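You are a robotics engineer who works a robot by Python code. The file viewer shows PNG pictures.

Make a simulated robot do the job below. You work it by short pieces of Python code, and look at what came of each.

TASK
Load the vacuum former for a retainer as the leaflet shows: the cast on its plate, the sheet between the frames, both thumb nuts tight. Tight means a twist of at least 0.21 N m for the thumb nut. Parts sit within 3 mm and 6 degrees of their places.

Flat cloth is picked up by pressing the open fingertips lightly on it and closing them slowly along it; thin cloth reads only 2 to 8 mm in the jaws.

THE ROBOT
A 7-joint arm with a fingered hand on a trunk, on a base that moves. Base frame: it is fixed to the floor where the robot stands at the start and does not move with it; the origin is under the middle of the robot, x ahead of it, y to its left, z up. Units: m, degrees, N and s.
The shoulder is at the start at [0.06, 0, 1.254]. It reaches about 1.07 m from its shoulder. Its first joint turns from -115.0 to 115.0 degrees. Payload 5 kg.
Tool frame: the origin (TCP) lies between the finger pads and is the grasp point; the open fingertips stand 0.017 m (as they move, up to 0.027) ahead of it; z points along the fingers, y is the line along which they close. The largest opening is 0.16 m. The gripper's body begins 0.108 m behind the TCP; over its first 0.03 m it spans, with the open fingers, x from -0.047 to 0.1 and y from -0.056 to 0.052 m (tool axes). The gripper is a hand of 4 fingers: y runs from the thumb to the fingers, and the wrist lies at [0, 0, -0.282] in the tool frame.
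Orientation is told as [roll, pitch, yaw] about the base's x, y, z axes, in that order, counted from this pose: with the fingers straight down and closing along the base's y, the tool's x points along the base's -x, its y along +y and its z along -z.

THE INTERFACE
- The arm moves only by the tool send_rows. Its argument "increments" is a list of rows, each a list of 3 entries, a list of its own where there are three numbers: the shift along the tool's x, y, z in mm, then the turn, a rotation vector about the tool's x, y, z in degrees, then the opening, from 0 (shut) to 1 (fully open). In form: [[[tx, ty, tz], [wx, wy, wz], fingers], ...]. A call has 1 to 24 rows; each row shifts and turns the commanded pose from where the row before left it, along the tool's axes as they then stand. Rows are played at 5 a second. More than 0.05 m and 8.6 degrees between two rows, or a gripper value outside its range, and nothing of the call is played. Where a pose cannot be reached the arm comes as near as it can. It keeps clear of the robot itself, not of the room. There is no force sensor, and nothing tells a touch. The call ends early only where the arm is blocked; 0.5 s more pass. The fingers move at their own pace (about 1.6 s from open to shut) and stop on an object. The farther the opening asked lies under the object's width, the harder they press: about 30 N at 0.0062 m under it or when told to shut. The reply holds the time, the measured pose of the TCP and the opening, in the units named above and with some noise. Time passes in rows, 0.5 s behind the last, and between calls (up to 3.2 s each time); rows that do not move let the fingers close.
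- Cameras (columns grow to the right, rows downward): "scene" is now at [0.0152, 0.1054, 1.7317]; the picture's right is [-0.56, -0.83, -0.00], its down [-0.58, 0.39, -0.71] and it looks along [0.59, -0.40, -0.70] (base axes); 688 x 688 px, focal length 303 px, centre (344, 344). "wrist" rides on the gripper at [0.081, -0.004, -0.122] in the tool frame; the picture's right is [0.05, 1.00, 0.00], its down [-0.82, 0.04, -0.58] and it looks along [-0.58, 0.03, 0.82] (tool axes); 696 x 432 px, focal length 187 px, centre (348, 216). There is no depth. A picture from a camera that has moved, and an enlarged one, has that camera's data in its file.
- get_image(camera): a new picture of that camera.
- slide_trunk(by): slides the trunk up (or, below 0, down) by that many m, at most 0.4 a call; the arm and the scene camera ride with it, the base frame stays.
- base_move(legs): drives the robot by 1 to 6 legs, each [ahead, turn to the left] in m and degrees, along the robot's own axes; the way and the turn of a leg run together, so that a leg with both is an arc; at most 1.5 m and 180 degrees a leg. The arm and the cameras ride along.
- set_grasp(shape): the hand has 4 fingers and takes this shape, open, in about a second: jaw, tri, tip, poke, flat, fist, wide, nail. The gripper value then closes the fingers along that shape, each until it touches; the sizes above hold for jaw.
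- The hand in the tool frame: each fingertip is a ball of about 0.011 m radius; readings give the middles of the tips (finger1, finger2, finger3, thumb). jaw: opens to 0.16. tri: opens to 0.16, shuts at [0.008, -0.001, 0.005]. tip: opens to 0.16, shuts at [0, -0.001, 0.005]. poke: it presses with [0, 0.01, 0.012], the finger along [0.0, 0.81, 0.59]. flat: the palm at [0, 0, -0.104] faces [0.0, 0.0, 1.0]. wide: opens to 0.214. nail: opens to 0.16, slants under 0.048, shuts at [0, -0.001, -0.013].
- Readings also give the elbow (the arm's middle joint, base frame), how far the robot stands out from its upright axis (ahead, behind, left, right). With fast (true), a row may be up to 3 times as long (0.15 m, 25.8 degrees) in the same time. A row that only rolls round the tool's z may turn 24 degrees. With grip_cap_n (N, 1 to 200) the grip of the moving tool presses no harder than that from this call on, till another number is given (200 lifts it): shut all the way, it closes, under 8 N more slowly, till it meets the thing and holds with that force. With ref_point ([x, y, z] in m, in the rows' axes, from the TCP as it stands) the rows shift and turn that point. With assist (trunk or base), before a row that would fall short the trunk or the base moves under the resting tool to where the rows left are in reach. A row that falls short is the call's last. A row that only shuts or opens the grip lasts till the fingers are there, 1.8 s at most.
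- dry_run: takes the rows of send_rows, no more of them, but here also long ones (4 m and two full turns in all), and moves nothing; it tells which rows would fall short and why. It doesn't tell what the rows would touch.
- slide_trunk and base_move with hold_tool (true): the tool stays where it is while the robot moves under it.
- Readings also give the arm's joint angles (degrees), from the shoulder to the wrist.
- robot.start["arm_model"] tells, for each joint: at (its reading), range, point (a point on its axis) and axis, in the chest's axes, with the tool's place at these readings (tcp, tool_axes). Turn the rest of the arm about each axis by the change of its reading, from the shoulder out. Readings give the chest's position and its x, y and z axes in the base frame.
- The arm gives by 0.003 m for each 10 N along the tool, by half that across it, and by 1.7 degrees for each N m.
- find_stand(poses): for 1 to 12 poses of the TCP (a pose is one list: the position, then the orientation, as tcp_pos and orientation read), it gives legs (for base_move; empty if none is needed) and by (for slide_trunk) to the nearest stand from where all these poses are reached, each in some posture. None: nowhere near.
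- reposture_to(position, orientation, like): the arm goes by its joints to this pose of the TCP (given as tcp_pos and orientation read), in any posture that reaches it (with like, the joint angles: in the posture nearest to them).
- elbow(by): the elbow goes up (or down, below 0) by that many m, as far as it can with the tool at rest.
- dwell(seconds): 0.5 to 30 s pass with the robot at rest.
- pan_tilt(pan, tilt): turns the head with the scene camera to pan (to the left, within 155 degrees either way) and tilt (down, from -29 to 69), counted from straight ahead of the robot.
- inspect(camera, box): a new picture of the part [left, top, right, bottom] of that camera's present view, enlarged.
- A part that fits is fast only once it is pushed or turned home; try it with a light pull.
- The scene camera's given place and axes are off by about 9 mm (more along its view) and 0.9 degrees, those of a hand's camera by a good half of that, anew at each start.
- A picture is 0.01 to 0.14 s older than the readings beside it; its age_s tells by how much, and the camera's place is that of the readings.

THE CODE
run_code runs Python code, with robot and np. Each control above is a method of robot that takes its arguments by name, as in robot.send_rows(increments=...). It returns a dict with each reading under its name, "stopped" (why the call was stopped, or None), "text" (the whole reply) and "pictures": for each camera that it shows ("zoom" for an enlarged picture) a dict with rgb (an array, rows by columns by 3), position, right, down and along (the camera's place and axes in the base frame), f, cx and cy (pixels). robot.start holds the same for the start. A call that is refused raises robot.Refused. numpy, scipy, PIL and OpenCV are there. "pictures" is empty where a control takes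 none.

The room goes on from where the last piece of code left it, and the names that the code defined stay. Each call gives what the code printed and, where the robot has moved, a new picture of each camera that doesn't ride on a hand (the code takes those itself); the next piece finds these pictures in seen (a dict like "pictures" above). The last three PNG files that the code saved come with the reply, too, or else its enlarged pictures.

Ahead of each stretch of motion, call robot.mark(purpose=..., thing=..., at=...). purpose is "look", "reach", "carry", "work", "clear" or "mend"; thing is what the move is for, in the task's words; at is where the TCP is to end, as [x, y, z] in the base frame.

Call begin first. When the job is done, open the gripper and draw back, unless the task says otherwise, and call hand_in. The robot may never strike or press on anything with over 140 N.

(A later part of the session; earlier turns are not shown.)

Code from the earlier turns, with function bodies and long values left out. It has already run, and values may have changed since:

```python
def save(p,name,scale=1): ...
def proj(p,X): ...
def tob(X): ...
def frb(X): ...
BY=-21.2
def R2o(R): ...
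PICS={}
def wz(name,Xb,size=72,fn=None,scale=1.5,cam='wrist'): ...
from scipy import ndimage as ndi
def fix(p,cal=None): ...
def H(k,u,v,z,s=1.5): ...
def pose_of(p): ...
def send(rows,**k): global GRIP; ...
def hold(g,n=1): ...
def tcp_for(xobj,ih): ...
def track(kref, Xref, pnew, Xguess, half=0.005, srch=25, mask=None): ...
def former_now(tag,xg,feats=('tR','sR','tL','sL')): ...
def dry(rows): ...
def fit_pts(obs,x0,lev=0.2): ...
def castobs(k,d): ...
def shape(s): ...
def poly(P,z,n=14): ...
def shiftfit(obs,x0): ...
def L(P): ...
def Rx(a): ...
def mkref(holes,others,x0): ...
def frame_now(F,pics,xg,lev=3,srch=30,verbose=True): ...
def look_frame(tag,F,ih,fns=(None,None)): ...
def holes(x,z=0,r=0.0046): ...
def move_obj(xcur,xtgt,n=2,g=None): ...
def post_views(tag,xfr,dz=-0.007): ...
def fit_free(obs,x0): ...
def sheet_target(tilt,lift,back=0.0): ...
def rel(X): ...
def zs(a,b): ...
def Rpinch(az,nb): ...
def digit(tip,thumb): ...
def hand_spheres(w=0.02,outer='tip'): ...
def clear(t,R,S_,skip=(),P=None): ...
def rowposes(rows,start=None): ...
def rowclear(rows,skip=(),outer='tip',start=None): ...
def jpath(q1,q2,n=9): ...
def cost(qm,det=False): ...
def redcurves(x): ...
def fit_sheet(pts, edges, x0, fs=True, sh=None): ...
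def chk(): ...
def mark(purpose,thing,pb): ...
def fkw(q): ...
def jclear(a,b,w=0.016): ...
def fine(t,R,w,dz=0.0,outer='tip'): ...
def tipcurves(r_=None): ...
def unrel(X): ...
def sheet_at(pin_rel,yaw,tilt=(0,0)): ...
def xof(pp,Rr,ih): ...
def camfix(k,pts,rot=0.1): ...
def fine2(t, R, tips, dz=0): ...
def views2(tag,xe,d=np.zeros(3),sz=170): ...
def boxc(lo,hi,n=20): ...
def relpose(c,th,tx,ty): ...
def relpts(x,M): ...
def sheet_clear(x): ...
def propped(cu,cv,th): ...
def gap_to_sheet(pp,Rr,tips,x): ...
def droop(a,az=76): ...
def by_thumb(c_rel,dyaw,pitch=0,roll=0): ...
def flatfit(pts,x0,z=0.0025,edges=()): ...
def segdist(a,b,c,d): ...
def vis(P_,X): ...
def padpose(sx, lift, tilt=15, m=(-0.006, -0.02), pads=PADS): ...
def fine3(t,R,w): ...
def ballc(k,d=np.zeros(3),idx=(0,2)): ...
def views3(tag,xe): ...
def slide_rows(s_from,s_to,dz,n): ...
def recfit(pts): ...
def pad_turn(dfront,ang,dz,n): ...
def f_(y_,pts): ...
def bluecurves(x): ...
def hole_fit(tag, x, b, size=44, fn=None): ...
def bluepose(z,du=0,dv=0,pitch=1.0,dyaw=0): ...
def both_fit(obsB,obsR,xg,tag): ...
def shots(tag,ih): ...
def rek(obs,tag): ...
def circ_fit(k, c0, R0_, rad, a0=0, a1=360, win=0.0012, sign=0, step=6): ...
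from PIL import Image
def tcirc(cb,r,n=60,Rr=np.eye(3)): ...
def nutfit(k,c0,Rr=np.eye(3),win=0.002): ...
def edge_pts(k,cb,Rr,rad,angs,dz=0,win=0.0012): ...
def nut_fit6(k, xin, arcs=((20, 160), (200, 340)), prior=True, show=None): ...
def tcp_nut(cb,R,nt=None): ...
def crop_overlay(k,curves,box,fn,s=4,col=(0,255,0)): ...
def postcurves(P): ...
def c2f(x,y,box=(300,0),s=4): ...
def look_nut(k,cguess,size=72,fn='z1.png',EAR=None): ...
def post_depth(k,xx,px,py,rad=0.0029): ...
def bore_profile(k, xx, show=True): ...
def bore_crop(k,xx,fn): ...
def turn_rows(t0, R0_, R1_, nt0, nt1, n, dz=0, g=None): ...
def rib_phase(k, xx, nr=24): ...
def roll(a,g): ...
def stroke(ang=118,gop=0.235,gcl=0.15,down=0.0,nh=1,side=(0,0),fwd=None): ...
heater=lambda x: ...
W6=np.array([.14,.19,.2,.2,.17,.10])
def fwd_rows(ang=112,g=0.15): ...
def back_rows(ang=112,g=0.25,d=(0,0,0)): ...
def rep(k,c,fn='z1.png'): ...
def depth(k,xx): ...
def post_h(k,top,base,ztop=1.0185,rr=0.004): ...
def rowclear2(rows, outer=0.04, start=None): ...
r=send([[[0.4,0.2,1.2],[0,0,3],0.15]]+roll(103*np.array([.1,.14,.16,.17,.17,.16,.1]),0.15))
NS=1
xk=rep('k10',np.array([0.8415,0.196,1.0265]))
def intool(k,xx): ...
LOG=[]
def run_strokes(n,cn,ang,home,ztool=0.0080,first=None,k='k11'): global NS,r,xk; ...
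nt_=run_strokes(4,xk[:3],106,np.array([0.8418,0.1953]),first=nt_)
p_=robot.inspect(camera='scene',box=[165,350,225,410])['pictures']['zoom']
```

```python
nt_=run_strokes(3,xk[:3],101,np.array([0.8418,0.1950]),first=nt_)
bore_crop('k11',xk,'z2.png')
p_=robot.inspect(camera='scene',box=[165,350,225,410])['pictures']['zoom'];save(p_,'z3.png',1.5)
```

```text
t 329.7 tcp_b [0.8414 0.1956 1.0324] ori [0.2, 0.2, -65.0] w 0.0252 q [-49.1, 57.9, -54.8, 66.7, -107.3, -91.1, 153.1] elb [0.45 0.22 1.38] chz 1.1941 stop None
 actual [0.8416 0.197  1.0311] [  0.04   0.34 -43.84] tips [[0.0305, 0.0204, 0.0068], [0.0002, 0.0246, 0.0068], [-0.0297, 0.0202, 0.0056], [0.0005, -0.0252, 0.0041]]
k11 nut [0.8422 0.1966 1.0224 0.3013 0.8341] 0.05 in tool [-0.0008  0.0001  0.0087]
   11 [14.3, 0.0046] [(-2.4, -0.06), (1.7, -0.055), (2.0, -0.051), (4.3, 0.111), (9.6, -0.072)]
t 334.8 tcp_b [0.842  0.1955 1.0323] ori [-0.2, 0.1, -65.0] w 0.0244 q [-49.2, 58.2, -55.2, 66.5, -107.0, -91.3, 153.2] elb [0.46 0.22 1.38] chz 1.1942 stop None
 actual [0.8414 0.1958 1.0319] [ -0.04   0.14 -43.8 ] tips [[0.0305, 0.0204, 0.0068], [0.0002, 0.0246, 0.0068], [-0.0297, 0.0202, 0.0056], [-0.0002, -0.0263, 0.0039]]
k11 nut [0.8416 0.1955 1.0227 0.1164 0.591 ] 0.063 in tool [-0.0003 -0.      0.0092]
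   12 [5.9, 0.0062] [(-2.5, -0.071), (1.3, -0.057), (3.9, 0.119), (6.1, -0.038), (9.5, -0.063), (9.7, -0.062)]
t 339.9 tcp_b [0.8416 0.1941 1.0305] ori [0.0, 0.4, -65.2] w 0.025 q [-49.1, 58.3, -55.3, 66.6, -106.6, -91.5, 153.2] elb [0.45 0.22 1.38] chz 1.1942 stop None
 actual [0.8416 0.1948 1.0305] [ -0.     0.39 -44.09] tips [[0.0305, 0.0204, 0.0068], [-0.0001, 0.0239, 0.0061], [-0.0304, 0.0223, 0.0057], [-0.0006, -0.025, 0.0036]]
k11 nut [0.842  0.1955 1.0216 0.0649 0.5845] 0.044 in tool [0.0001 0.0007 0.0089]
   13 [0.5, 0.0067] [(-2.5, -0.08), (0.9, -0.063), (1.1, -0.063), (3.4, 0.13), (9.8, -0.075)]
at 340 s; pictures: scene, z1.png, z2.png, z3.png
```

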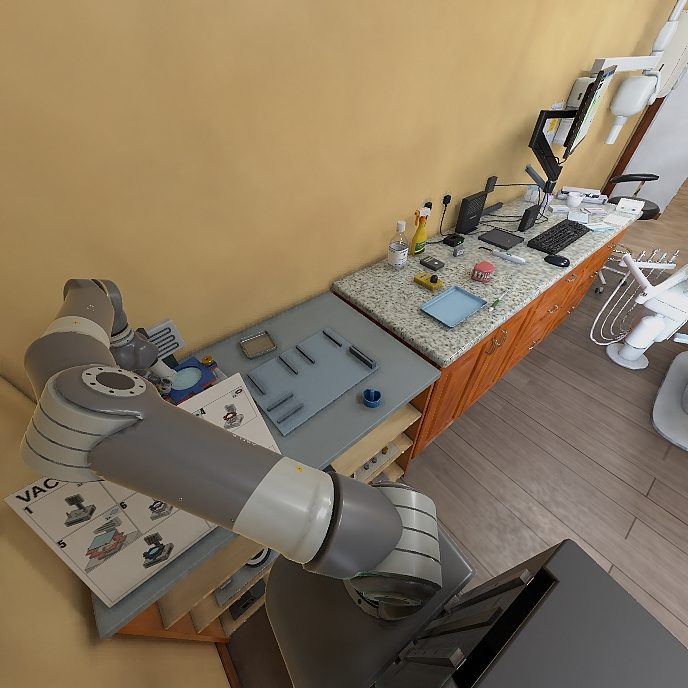

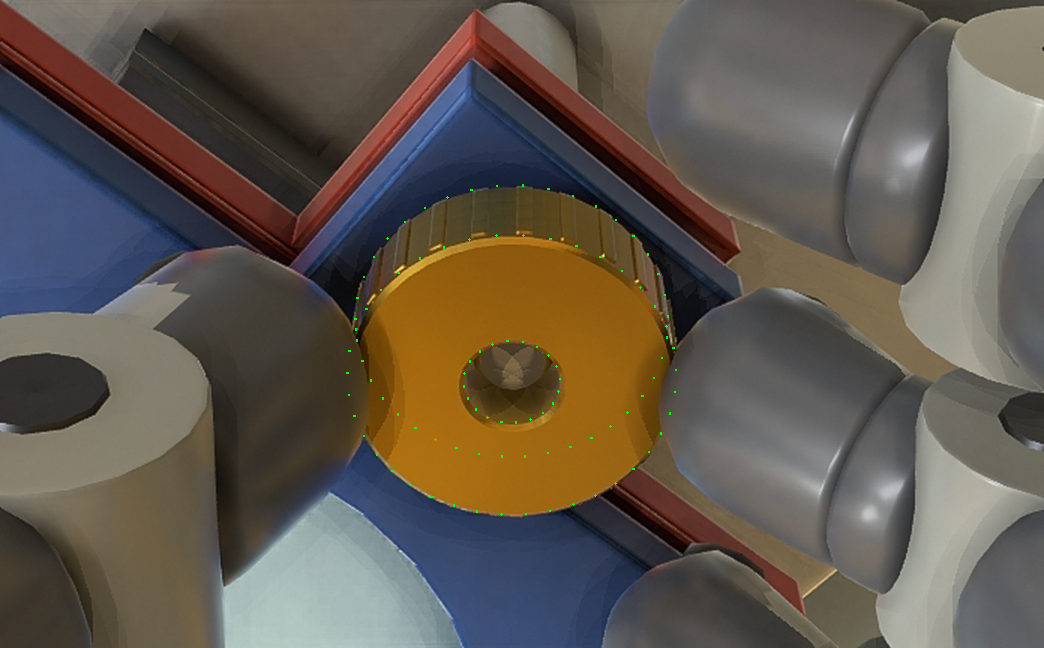

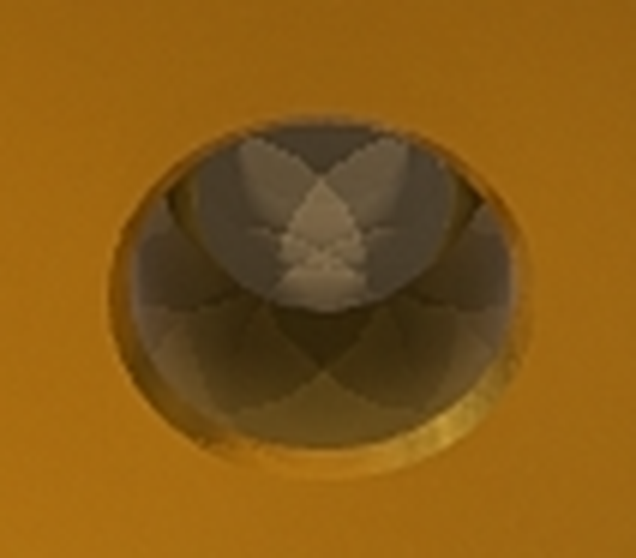

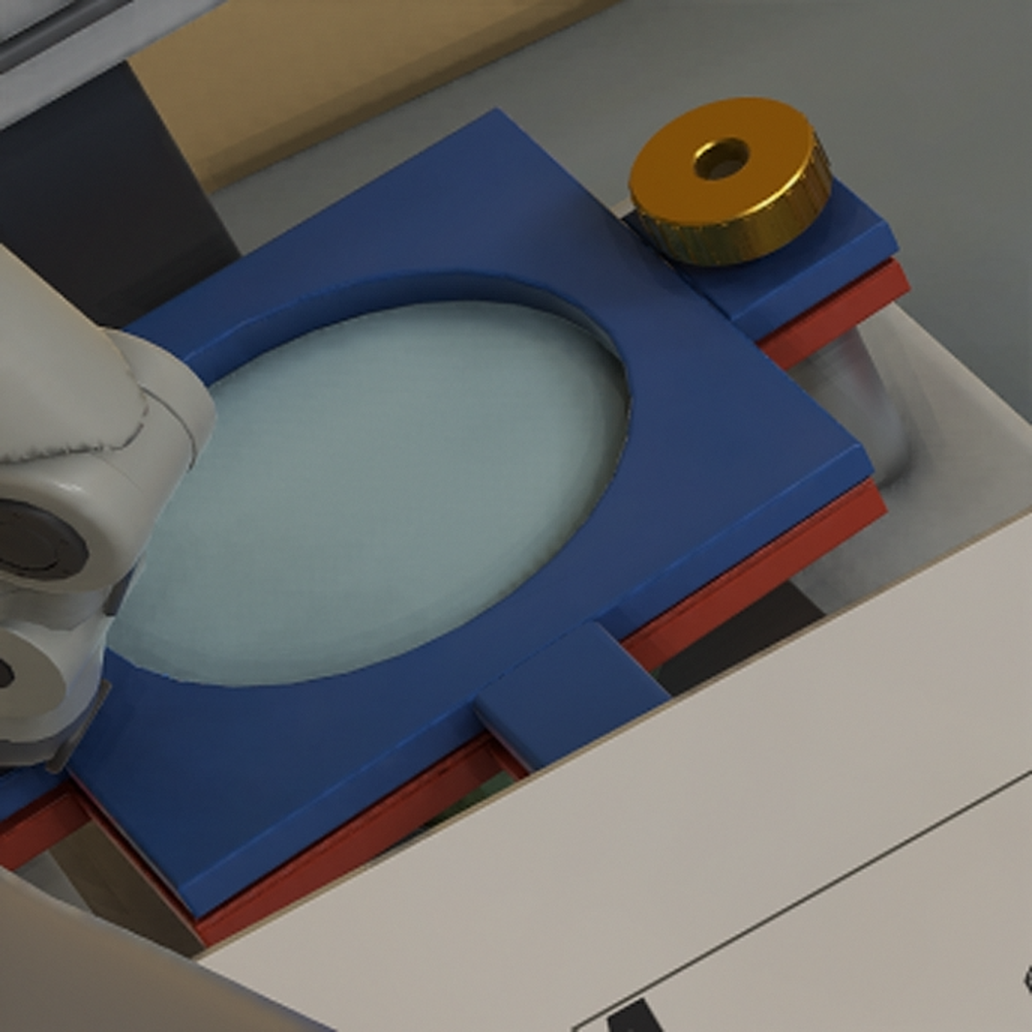

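```python
ph_=rib_phase('k11',xk)[0]
for i_ in range(3):
    nt_=run_strokes(1,xk[:3],101,np.array([0.8418,0.1950]),first=nt_)
    p2=rib_phase('k11',xk)[0];dph=(p2-ph_)%15;ph_=p2;print('   dphase',round(dph,1),'d',depth('k11',xk))
    if not 5.5<dph<11: break
bore_crop('k11',xk,'z2.png')
p_=robot.inspect(camera='scene',box=[165,350,225,410])['pictures']['zoom'];save(p_,'z3.png',1.5)
```

```text
t 345.0 tcp_b [0.8421 0.1945 1.0303] ori [-0.1, 0.2, -65.3] w 0.0244 q [-48.9, 58.0, -54.5, 66.7, -107.6, -90.9, 153.4] elb [0.45 0.22 1.38] chz 1.1943 stop None
 actual [0.8418 0.1961 1.0289] [  0.13   0.27 -44.  ] tips [[0.0302, 0.02, 0.0046], [-0.0003, 0.0235, 0.0075], [-0.0291, 0.0198, 0.0047], [-0.0006, -0.025, 0.0036]]
k11 nut [0.8424 0.1964 1.0213 0.1164 0.6646] 0.04 in tool [-0.0003  0.0007  0.0077]
   14 [6.3, 0.0046] [(-2.4, -0.077), (0.8, -0.056), (3.1, 0.14), (9.6, -0.067)]
   dphase 5.8 d 3.1
t 350.2 tcp_b [0.8418 0.1945 1.0292] ori [-0.2, 0.4, -65.2] w 0.0247 q [-48.7, 58.2, -54.7, 66.2, -107.1, -91.5, 153.4] elb [0.45 0.21 1.38] chz 1.1943 stop None
 actual [0.8427 0.1945 1.03  ] [ -0.13   0.49 -43.95] tips [[0.0305, 0.0207, 0.0059], [0.0006, 0.0249, 0.0064], [-0.0304, 0.0208, 0.0057], [-0.0006, -0.025, 0.0036]]
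k11 nut [0.8427 0.1955 1.0214 0.0798 0.9993] 0.04 in tool [0.0007 0.0008 0.0086]
   15 [1.7, 0.0049] [(-2.4, -0.081), (0.4, -0.071), (3.0, 0.133), (9.7, -0.055)]
   dphase 10.4 d 3.0
t 355.3 tcp_b [0.8422 0.1945 1.0319] ori [-0.2, 0.3, -65.2] w 0.0247 q [-48.8, 58.3, -55.1, 66.1, -106.7, -91.8, 153.5] elb [0.45 0.22 1.38] chz 1.1943 stop None
 actual [0.8426 0.195  1.032 ] [ -0.01   0.43 -43.93] tips [[0.0305, 0.0207, 0.0059], [0.0, 0.024, 0.0057], [-0.0301, 0.02, 0.0047], [-0.0006, -0.025, 0.0036]]
k11 nut [0.842  0.1957 1.0221 0.4799 0.8749] 0.064 in tool [0.0009 0.0001 0.0099]
   16 [8.4, 0.0072] [(-2.5, -0.067), (0.6, -0.047), (2.9, 0.143), (9.9, -0.055)]
   dphase 6.7 d 2.9
at 355 s; pictures: scene, z1.png, z2.png, z3.png
```

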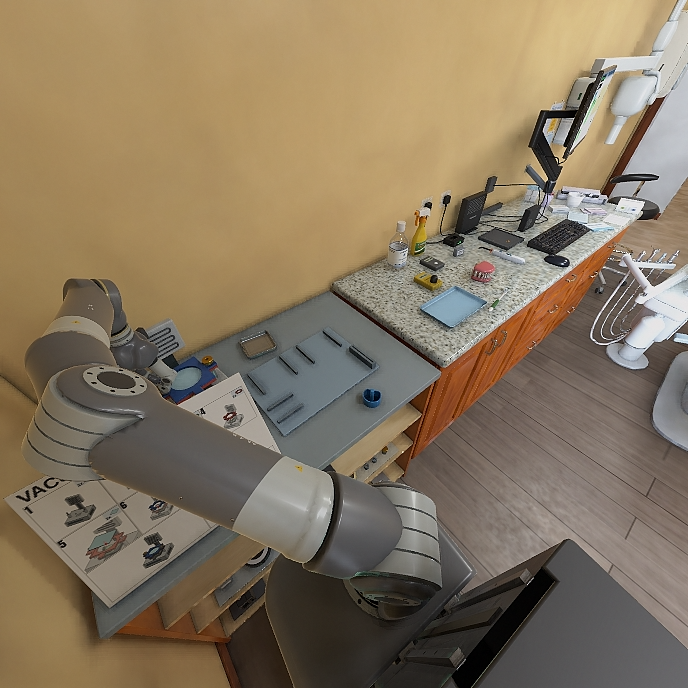

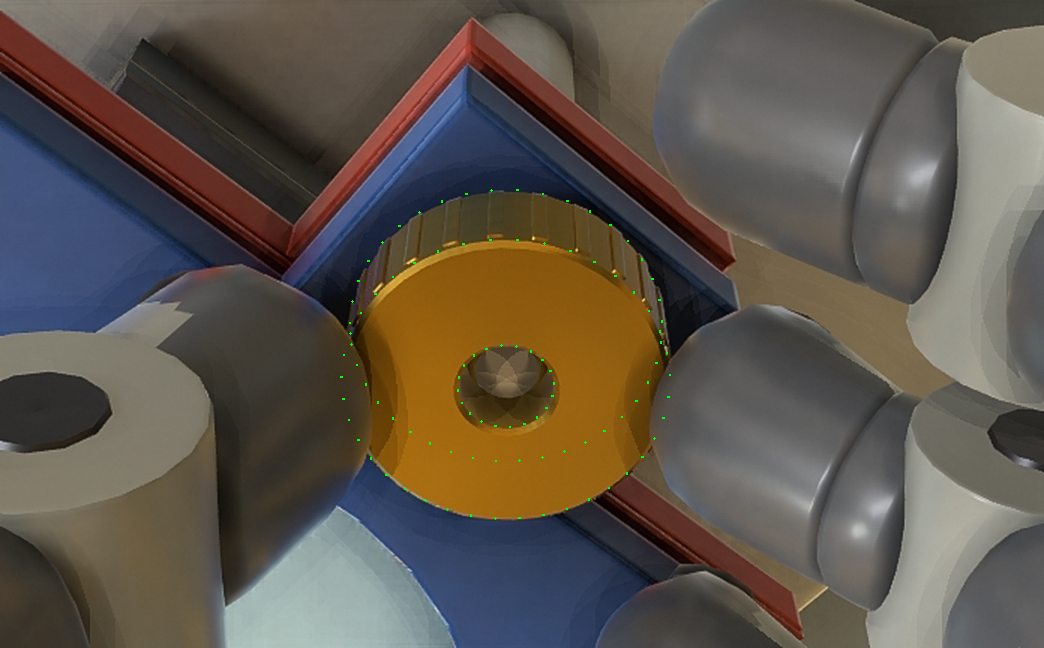

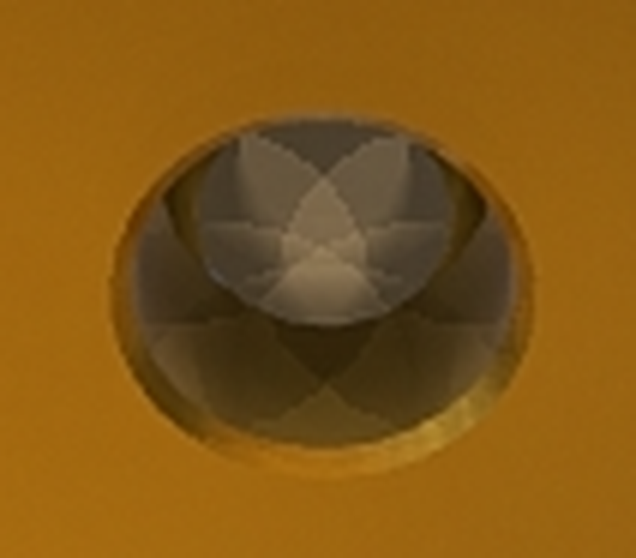

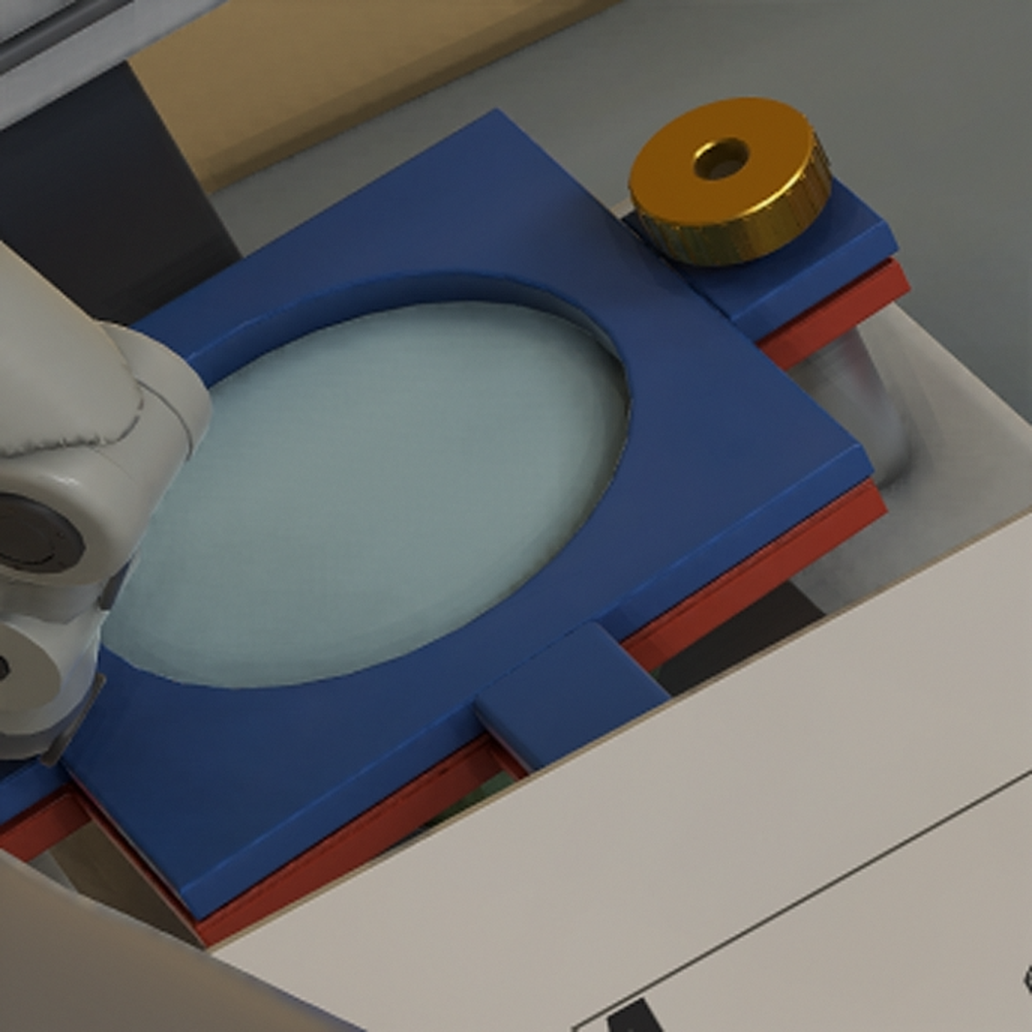

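```python
ph_=rib_phase('k11',xk)[0]
rows=hold(0.24,1)+roll([-12,-20,-22,-16,-8],0.24)+[[[0,0,2.3],[0,0,0],0.24]]
r=send(rows)
xk=rep('k12',xk[:3]);print('phase before',ph_)
p_=robot.inspect(camera='scene',box=[150,360,210,420])['pictures']['zoom'];save(p_,'z3.png',1.5)
```

```text
t 357.9 tcp_b [0.8418 0.1945 1.0273] ori [0.3, 0.0, 13.0] w 0.038 q [-46.9, 56.1, -49.5, 66.6, -112.8, -88.3, 75.9] elb [0.46 0.21 1.39] chz 1.1943 stop None
 actual [0.8419 0.196  1.0279] [ 0.32  0.06 34.25] tips [[0.03, 0.0288, 0.0057], [0.0003, 0.0303, 0.0061], [-0.0307, 0.0298, 0.0062], [0.0002, -0.0322, 0.0034]]
k12 nut [ 0.8411  0.1961  1.0222 -0.4791  0.922 ] 0.056 in tool [0.0007 0.0005 0.0057]
   16 [7.6, 0.0098] [(-2.2, -0.22), (0.5, -0.072), (3.0, 0.144), (9.6, -0.076)]
phase before 8.4
at 358 s; pictures: scene, z1.png, z3.png
```

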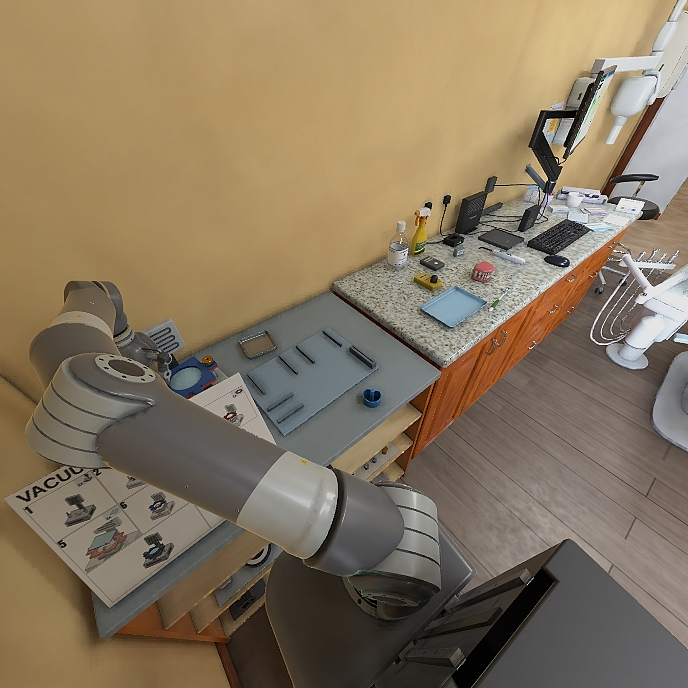

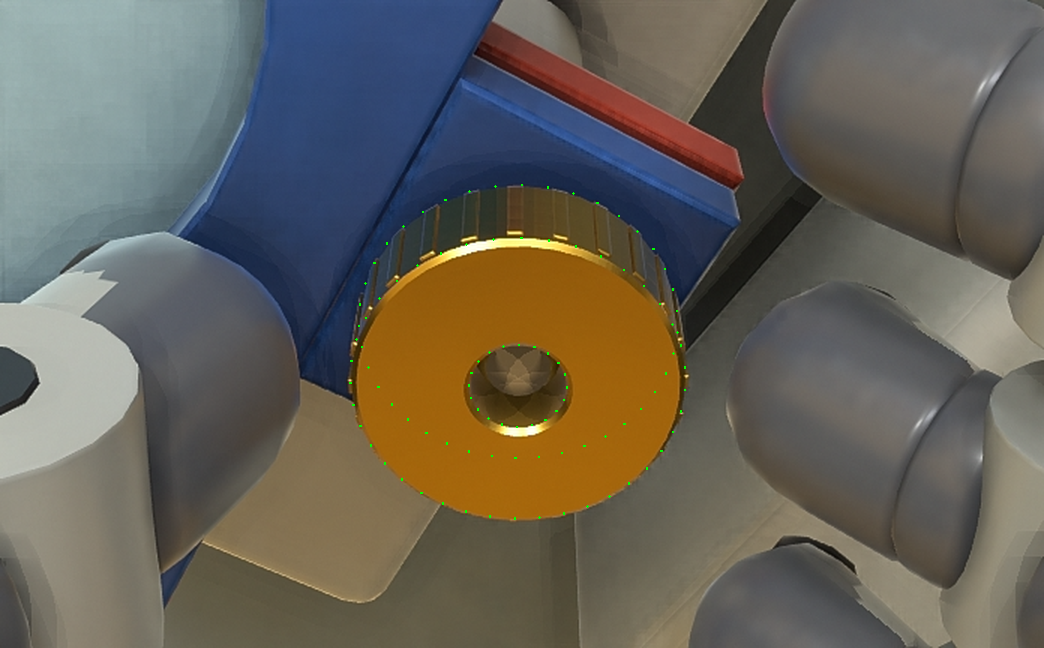

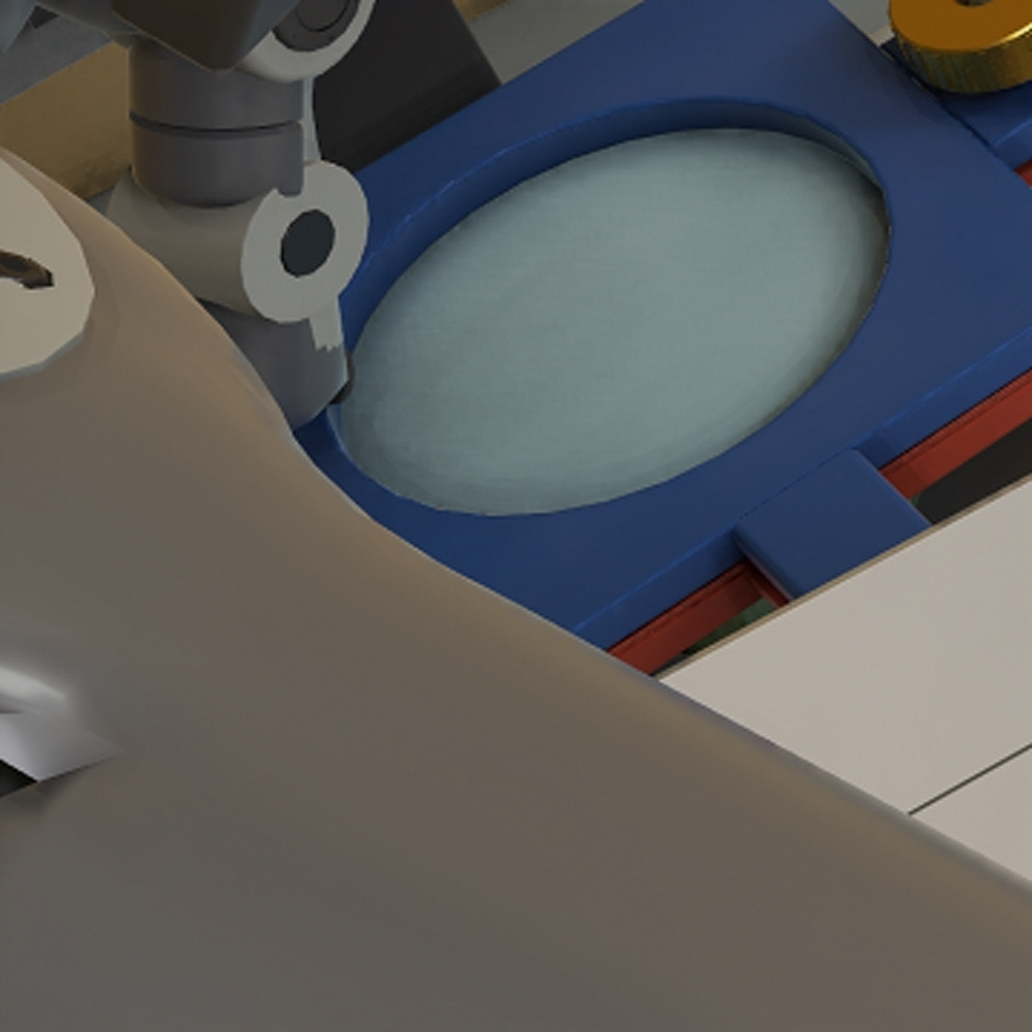

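```python
def state(k,c,fn='z1.png'):
    xx_=look_nut(k,np.array(c),fn=fn);tt_,RR_=pose_of(PICS[k]);yw=R2o(RR_)[2]-BY
    print('  yaw',round(yw,2),'phase',[float(a) for a in rib_phase(k,xx_)],'d',depth(k,xx_));return xx_
r=send(hold(0.10,1)+hold(0.10,3),grip_cap_n=28);xk=state('k13',xk[:3],'z1.png')
r=send(roll([4,4,4],0.10));xk=state('k14',xk[:3],'z2.png')
```

```text
t 359.6 tcp_b [0.8444 0.1916 1.0271] ori [0.4, 0.0, 12.6] w 0.0195 q [-46.6, 56.2, -49.4, 66.5, -112.7, -88.4, 76.0] elb [0.46 0.21 1.39] chz 1.1936 stop None
 actual [0.8447 0.1907 1.0263] [ 0.41  0.01 33.95] tips [[0.0297, 0.0069, 0.002], [-0.0002, 0.0257, 0.0064], [-0.0301, 0.0077, 0.0021], [0.0, -0.0202, 0.0029]]
k13 nut [0.8467 0.2005 1.0128 3.6785 0.8077] 0.374 in tool [-0.0071  0.007   0.0136]
  yaw 33.95 phase [12.1, 0.0009] d 1.0
t 360.7 tcp_b [0.8436 0.1927 1.0269] ori [0.5, -0.1, 1.3] w 0.0192 q [-47.1, 56.4, -50.5, 66.7, -111.7, -88.7, 87.2] elb [0.46 0.21 1.39] chz 1.1936 stop None
 actual [0.8447 0.1931 1.0278] [ 0.37  0.03 22.41] tips [[0.0297, 0.0115, 0.0038], [-0.0003, 0.0248, 0.0072], [-0.0294, 0.0117, 0.0039], [0.0003, -0.0223, 0.0047]]
k14 nut [  0.8422   0.198    1.0209 -14.8809  -5.6719] 0.158 in tool [0.0005 0.0054 0.0069]
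  yaw 22.41 phase [10.7, 0.0245] d None
at 361 s; pictures: scene, z1.png, z2.png
```

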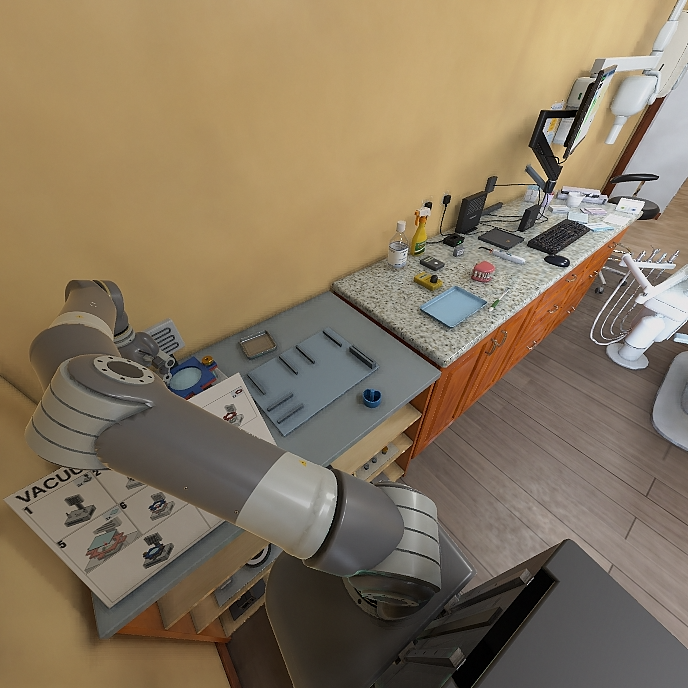

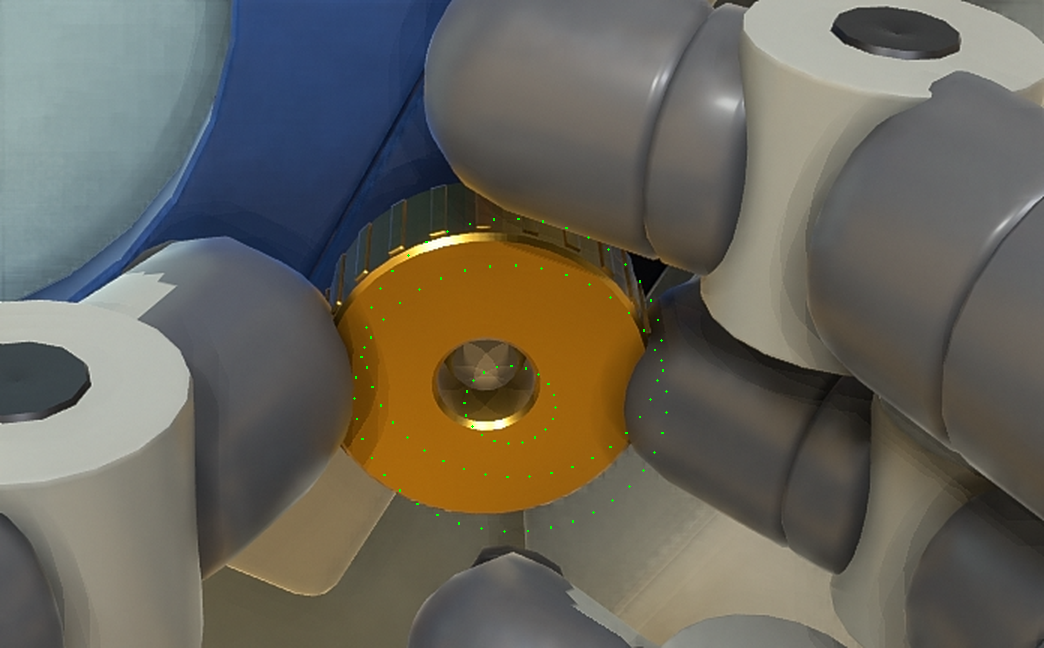

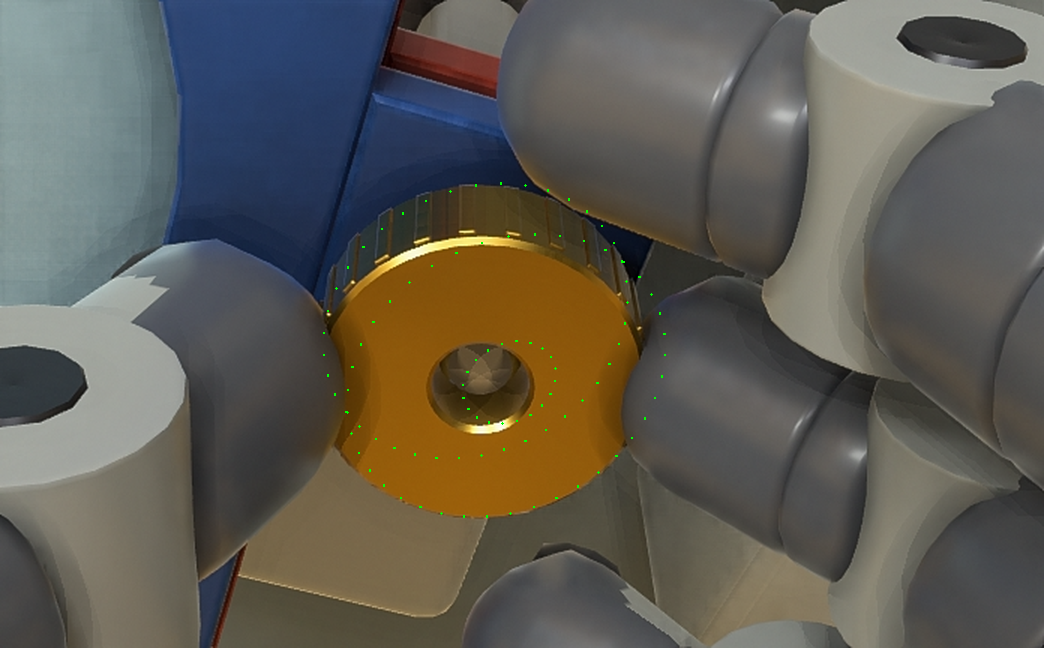

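```python
def nut_centre(k,zt=1.0215):
    # centre of the bore from the hole in the nut's orange face
    im=np.asarray(PICS[k]['rgb']).astype(float);m=(im[...,0]>115)&(im[...,2]<0.33*im[...,0])&(im[...,1]>0.45*im[...,0])&(im[...,1]<0.78*im[...,0])
    m=ndi.binary_opening(m,iterations=2);lab,n=ndi.label(m);big=lab==(np.bincount(lab.ravel())[1:].argmax()+1);hole=ndi.binary_fill_holes(big)&~big
    lab,n=ndi.label(hole);hh=lab==(np.bincount(lab.ravel())[1:].argmax()+1);cy,cx=ndi.center_of_mass(hh);return (cx+.5)*1.5,(cy+.5)*1.5-2
def rib2(k,zt=1.0215):
    c=H(k,*nut_centre(k),zt);q_=fix(PICS[k]);camb=tob(q_['position']);azc=np.degrees(np.arctan2(camb[1]-c[1],camb[0]-c[0]));an=azc+np.arange(-38,38,0.25)
    im=np.asarray(q_['rgb']).astype(float).sum(2);best=None
    for dz in np.arange(-0.0026,-0.0004,0.0002):
        uv=proj(q_,frb(c+np.c_[0.0152*np.cos(np.radians(an)),0.0152*np.sin(np.radians(an)),np.full(len(an),dz)]));pr=ndi.map_coordinates(im,[uv[:,1]-.5,uv[:,0]-.5],order=1)
        pr=pr/ndi.gaussian_filter1d(pr,30)-1;zf=(pr*np.hanning(len(pr))*np.exp(1j*np.radians(an)*24)).sum()/len(pr)
        if best is None or abs(zf)>abs(best): best=zf
    tt_,RR_=pose_of(PICS[k]);return dict(yaw=round(float(R2o(RR_)[2]-BY),2),phase=round(float(np.degrees(np.angle(best))/24%15),1),amp=round(float(abs(best)),3),tool=(RR_.T@(frb(c)-tt_)*1e3).round(1).tolist(),d=depth(k,np.r_[c,0,0]))
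for k_ in('k11','k12','k13','k14'): print(k_,rib2(k_))
def strip(keys,fn):
    c_=Image.new('RGB',(260,90*len(keys)))
    for i,k_ in enumerate(keys):
        cx,cy=[a/1.5 for a in nut_centre(k_)];c_.paste(Image.fromarray(PICS[k_]['rgb']).crop((int(cx-130),int(cy-150),int(cx+130),int(cy-60))),(0,90*i))
    c_.resize((1040,360*len(keys)),Image.LANCZOS).save(fn)
cN=np.array([0.842,0.1958,1.0215])
r=send(roll([4,4,3],0.10));wz('k15',cN-[0,0,.008],fn='z1.png');print(rib2('k15'))
strip(['k12','k14','k15'],'z2.png')
```

```text
k11 {'yaw': -43.93, 'phase': 8.2, 'amp': 0.008, 'tool': [0.7, 0.1, 10.5], 'd': 2.6}
k12 {'yaw': 34.25, 'phase': 7.9, 'amp': 0.165, 'tool': [0.1, 0.4, 6.4], 'd': 3.1}
k13 {'yaw': 33.95, 'phase': 8.5, 'amp': 0.053, 'tool': [1.0, 4.0, 4.8], 'd': 3.1}
k14 {'yaw': 22.41, 'phase': 0.2, 'amp': 0.16, 'tool': [0.5, 2.8, 6.3], 'd': 3.0}
t 361.7 tcp_b [0.8433 0.1924 1.0268] ori [0.3, 0.0, -9.4] w 0.0195 q [-47.6, 56.8, -51.4, 66.8, -110.9, -89.0, 97.7] elb [0.46 0.21 1.39] chz 1.193 stop None
 actual [0.8435 0.1934 1.028 ] [ 0.28  0.02 11.7 ] tips [[0.0297, 0.0115, 0.0038], [-0.0003, 0.0248, 0.0072], [-0.0299, 0.0135, 0.0042], [0.0003, -0.0223, 0.0047]]
{'yaw': 11.7, 'phase': 5.5, 'amp': 0.135, 'tool': [0.5, 2.8, 6.5], 'd': 2.9}
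at 362 s; pictures: scene, z1.png, z2.png
```

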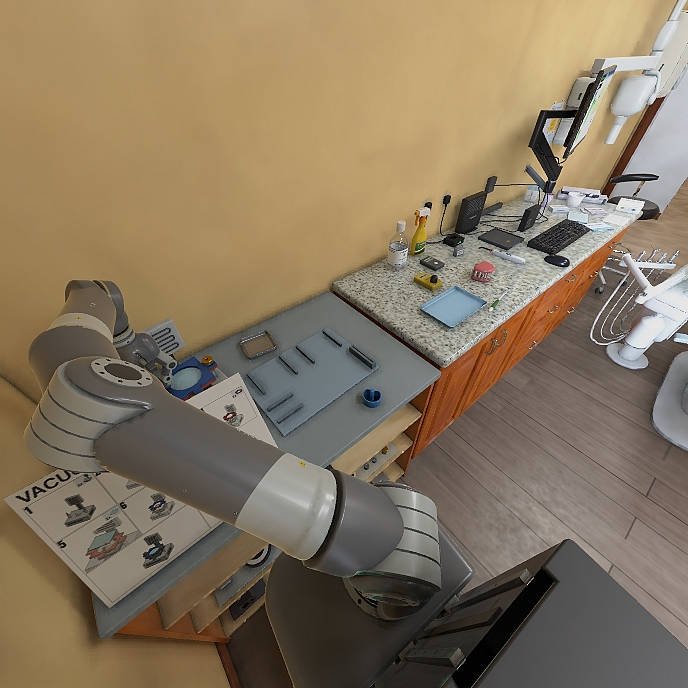

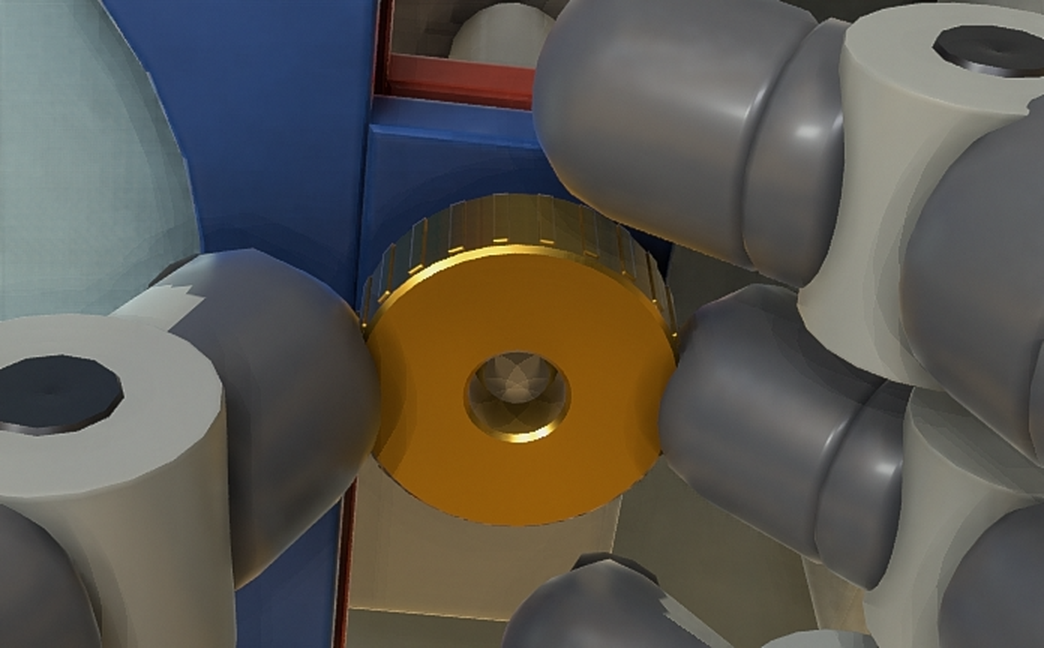

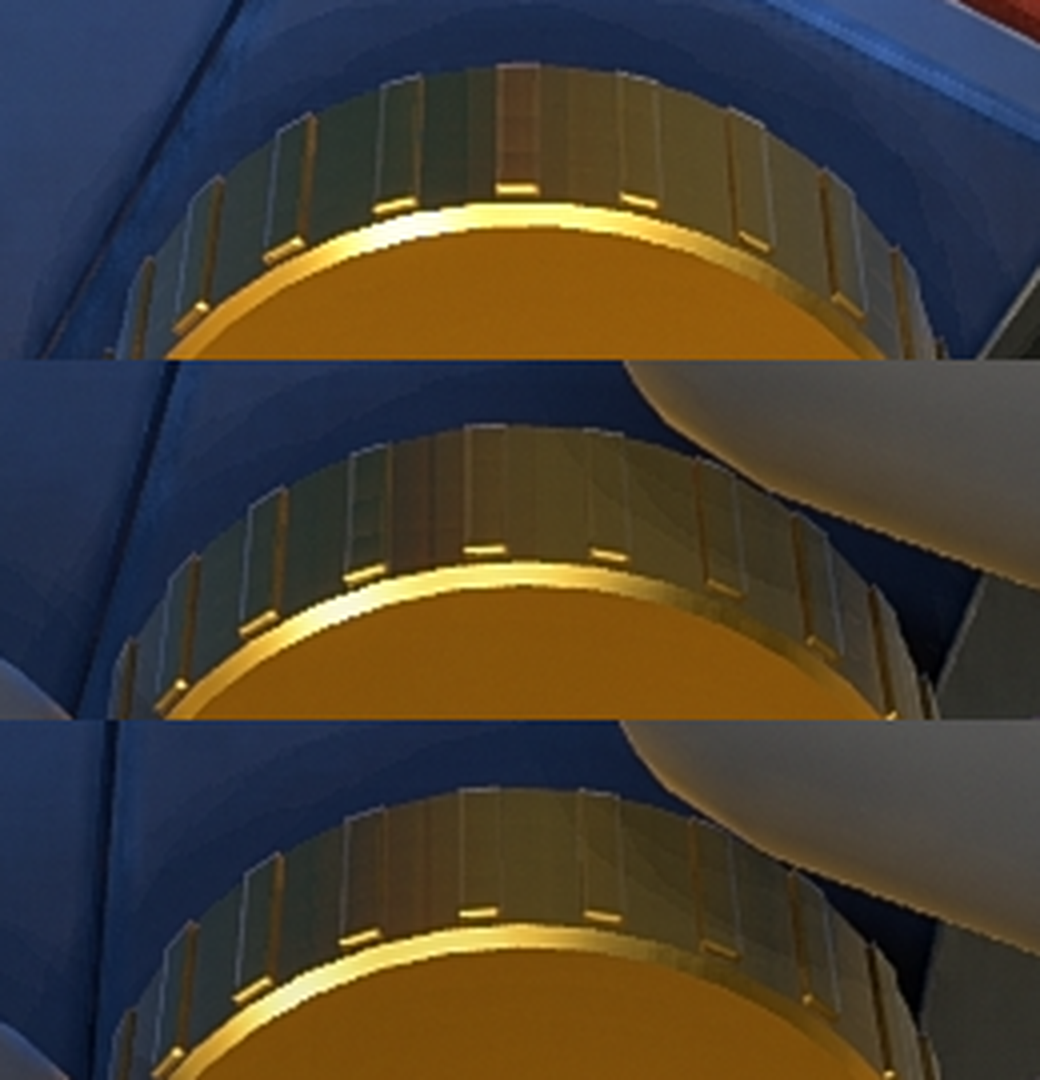

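```python
cmd_=11.08;prev=rib2('k15');keys=['k15']
for i_ in range(3):
    r=send(roll([4,4,3],0.10));cmd_-=11;k_='k16_%d'%i_;wz(k_,cN-[0,0,.008],fn='z1.png');o_=rib2(k_);keys.append(k_)
    gave=(prev['phase']-o_['phase']+2)%15-2;print(o_,'gave',round(gave,1),'lag',round(o_['yaw']-cmd_,2),round(r['orientation'][2]-BY-cmd_,2));prev=o_
    if gave<4 or abs(o_['tool'][0])>3.5: break
strip(keys,'z2.png')
```

```text
t 362.6 tcp_b [0.8434 0.1921 1.0268] ori [0.2, -0.2, -20.9] w 0.0195 q [-48.0, 57.1, -52.4, 67.0, -110.0, -89.2, 108.7] elb [0.45 0.21 1.39] chz 1.193 stop None
 actual [0.843  0.1937 1.0283] [ 0.19 -0.07  0.43] tips [[0.0297, 0.0115, 0.0038], [-0.0003, 0.0248, 0.0072], [-0.0299, 0.0135, 0.0042], [0.0003, -0.0223, 0.0047]]
{'yaw': 0.43, 'phase': 12.3, 'amp': 0.121, 'tool': [0.9, 2.9, 6.8], 'd': 2.8} gave 8.2 lag 0.35 0.22
t 363.5 tcp_b [0.8432 0.1912 1.0264] ori [0.2, 0.1, -31.8] w 0.0194 q [-48.3, 57.5, -53.1, 66.9, -109.1, -89.8, 119.5] elb [0.45 0.21 1.38] chz 1.193 stop None
 actual [0.843  0.1927 1.027 ] [  0.28   0.14 -10.51] tips [[0.0297, 0.0115, 0.0038], [-0.0003, 0.0248, 0.0072], [-0.0299, 0.0135, 0.0042], [0.0003, -0.0223, 0.0047]]
{'yaw': -10.51, 'phase': 11.5, 'amp': 0.005, 'tool': [2.1, 2.9, 5.5], 'd': 2.7} gave 0.8 lag 0.41 0.32
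at 364 s; pictures: scene, z1.png, z2.png
```

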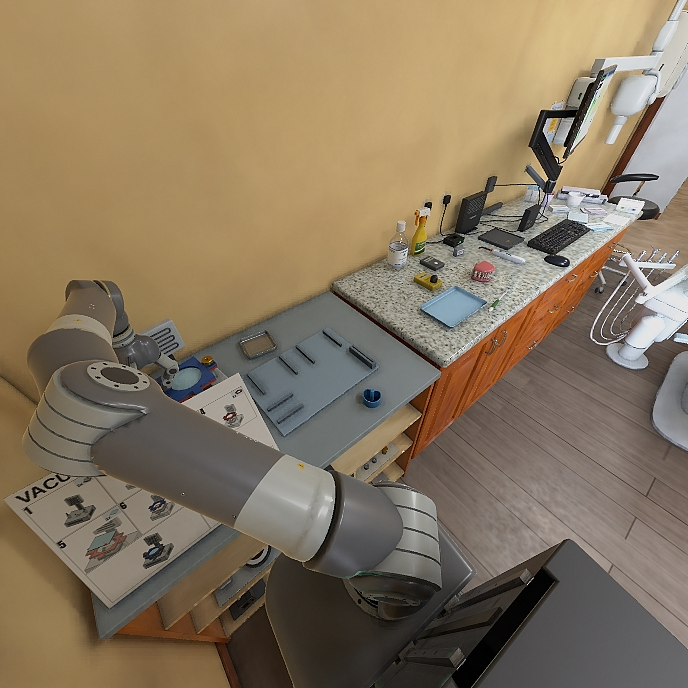

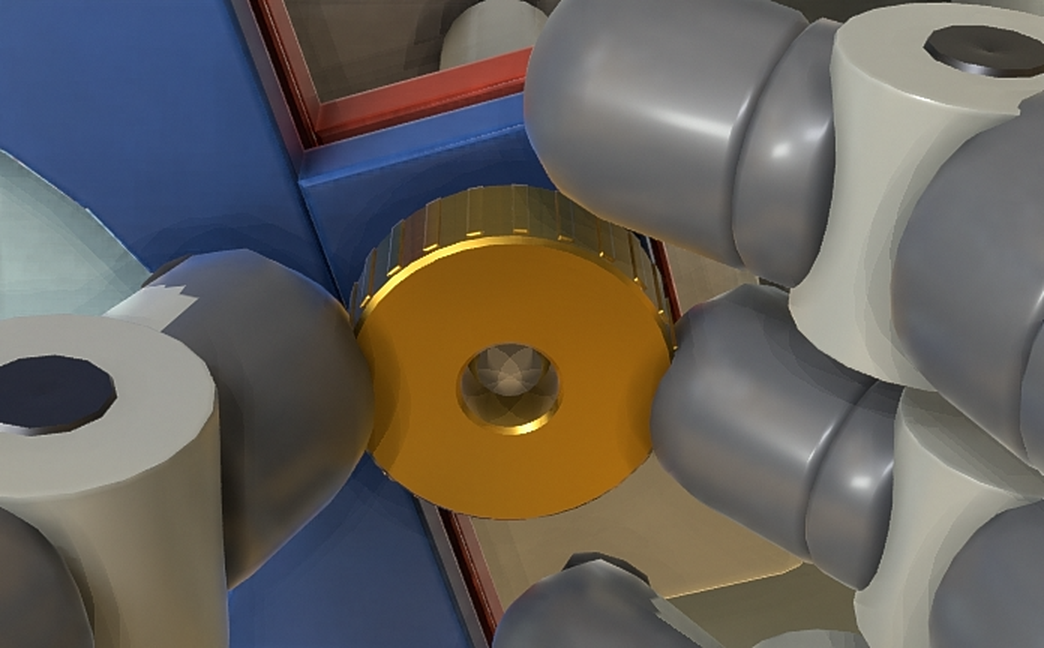

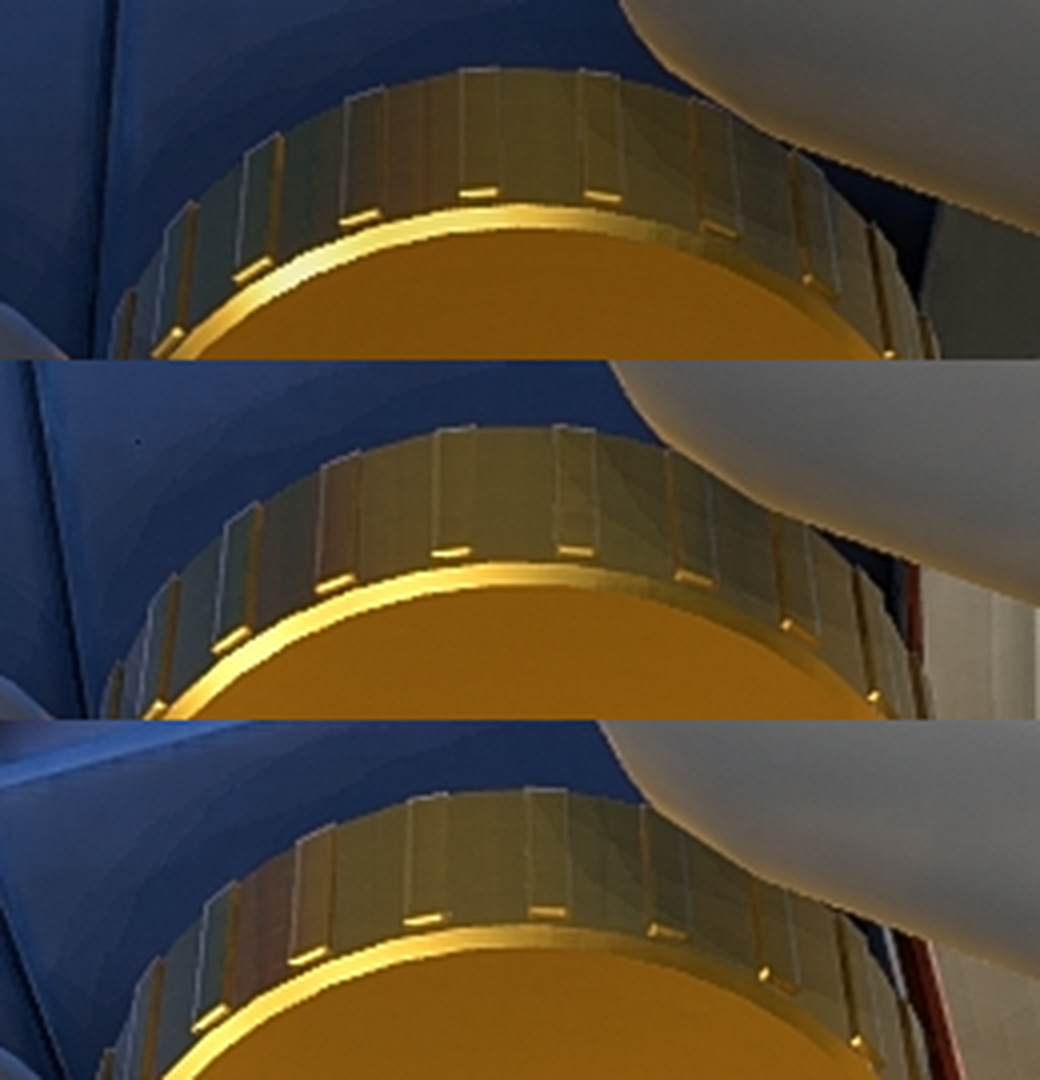

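```python
def rib2(k,zt=1.0215):
    # rib phase from the bright rib tops just outside the nut's top rim
    q_=fix(PICS[k]);camb=tob(q_['position']);im=np.asarray(q_['rgb']).astype(float).sum(2);c=H(k,*nut_centre(k),zt)
    azc=np.degrees(np.arctan2(camb[1]-c[1],camb[0]-c[0]));an=azc+np.arange(-38,38,0.25);best=None
    for rad in np.arange(0.0149,0.0175,0.0001):
        uv=proj(q_,frb(c+np.c_[0.0152*np.cos(np.radians(an)),0.0152*np.sin(np.radians(an)),np.full(len(an),-(rad-0.0152)/0.6)]));pr=ndi.map_coordinates(im,[uv[:,1]-.5,uv[:,0]-.5],order=1)
        pr=pr/ndi.gaussian_filter1d(pr,30)-1;zf=(pr*np.hanning(len(pr))*np.exp(1j*np.radians(an)*24)).sum()/len(pr)
        if best is None or abs(zf)>abs(best): best=zf
    tt_,RR_=pose_of(PICS[k]);return dict(yaw=round(float(R2o(RR_)[2]-BY),2),phase=round(float(np.degrees(np.angle(best))/24%15),1),amp=round(float(abs(best)),3),tool=(RR_.T@(frb(c)-tt_)*1e3).round(1).tolist(),d=depth(k,np.r_[c,0,0]))
for k_ in keys: print(k_,rib2(k_))
prev=rib2(keys[-1]);keys=keys[-1:]
for i_ in range(2,4):
    r=send(roll([4,4,3],0.10));cmd_-=11;k_='k16_%d'%i_;wz(k_,cN-[0,0,.008],fn='z1.png');o_=rib2(k_);keys.append(k_)
    gave=(prev['phase']-o_['phase']+2)%15-2;print(o_,'gave',round(gave,1),'lag',round(o_['yaw']-cmd_,2),round(r['orientation'][2]-BY-cmd_,2));prev=o_
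strip(keys,'z2.png')
```

```text
k15 {'yaw': 11.7, 'phase': 5.5, 'amp': 0.148, 'tool': [0.5, 2.8, 6.5], 'd': 2.9}
k16_0 {'yaw': 0.43, 'phase': 12.3, 'amp': 0.125, 'tool': [0.9, 2.9, 6.8], 'd': 2.8}
k16_1 {'yaw': -10.51, 'phase': 4.6, 'amp': 0.108, 'tool': [2.1, 2.9, 5.5], 'd': 2.7}
t 364.5 tcp_b [0.8436 0.1919 1.028 ] ori [-0.1, 0.1, -42.8] w 0.0193 q [-48.4, 58.0, -53.9, 66.5, -108.4, -90.4, 130.8] elb [0.46 0.22 1.38] chz 1.193 stop None
 actual [0.8438 0.1923 1.0281] [ -0.09   0.18 -21.59] tips [[0.0297, 0.0115, 0.0038], [-0.0003, 0.0248, 0.0072], [-0.0299, 0.0135, 0.0042], [0.0003, -0.0223, 0.0047]]
{'yaw': -21.59, 'phase': 1.3, 'amp': 0.093, 'tool': [2.5, 2.9, 6.6], 'd': 2.7} gave 3.3 lag 0.33 0.32
t 365.3 tcp_b [0.8426 0.1902 1.0272] ori [0.1, 0.3, -53.5] w 0.0191 q [-48.6, 58.2, -54.5, 66.5, -107.5, -90.8, 141.3] elb [0.46 0.22 1.38] chz 1.1934 stop None
 actual [0.8441 0.1903 1.0278] [  0.02   0.32 -32.45] tips [[0.0297, 0.0115, 0.0038], [-0.0003, 0.0248, 0.0072], [-0.0299, 0.0135, 0.0042], [0.0003, -0.0223, 0.0047]]
{'yaw': -32.45, 'phase': 13.5, 'amp': 0.079, 'tool': [4.0, 2.8, 6.3], 'd': 2.6} gave 2.8 lag 0.47 0.62
at 365 s; pictures: scene, z1.png, z2.png
```

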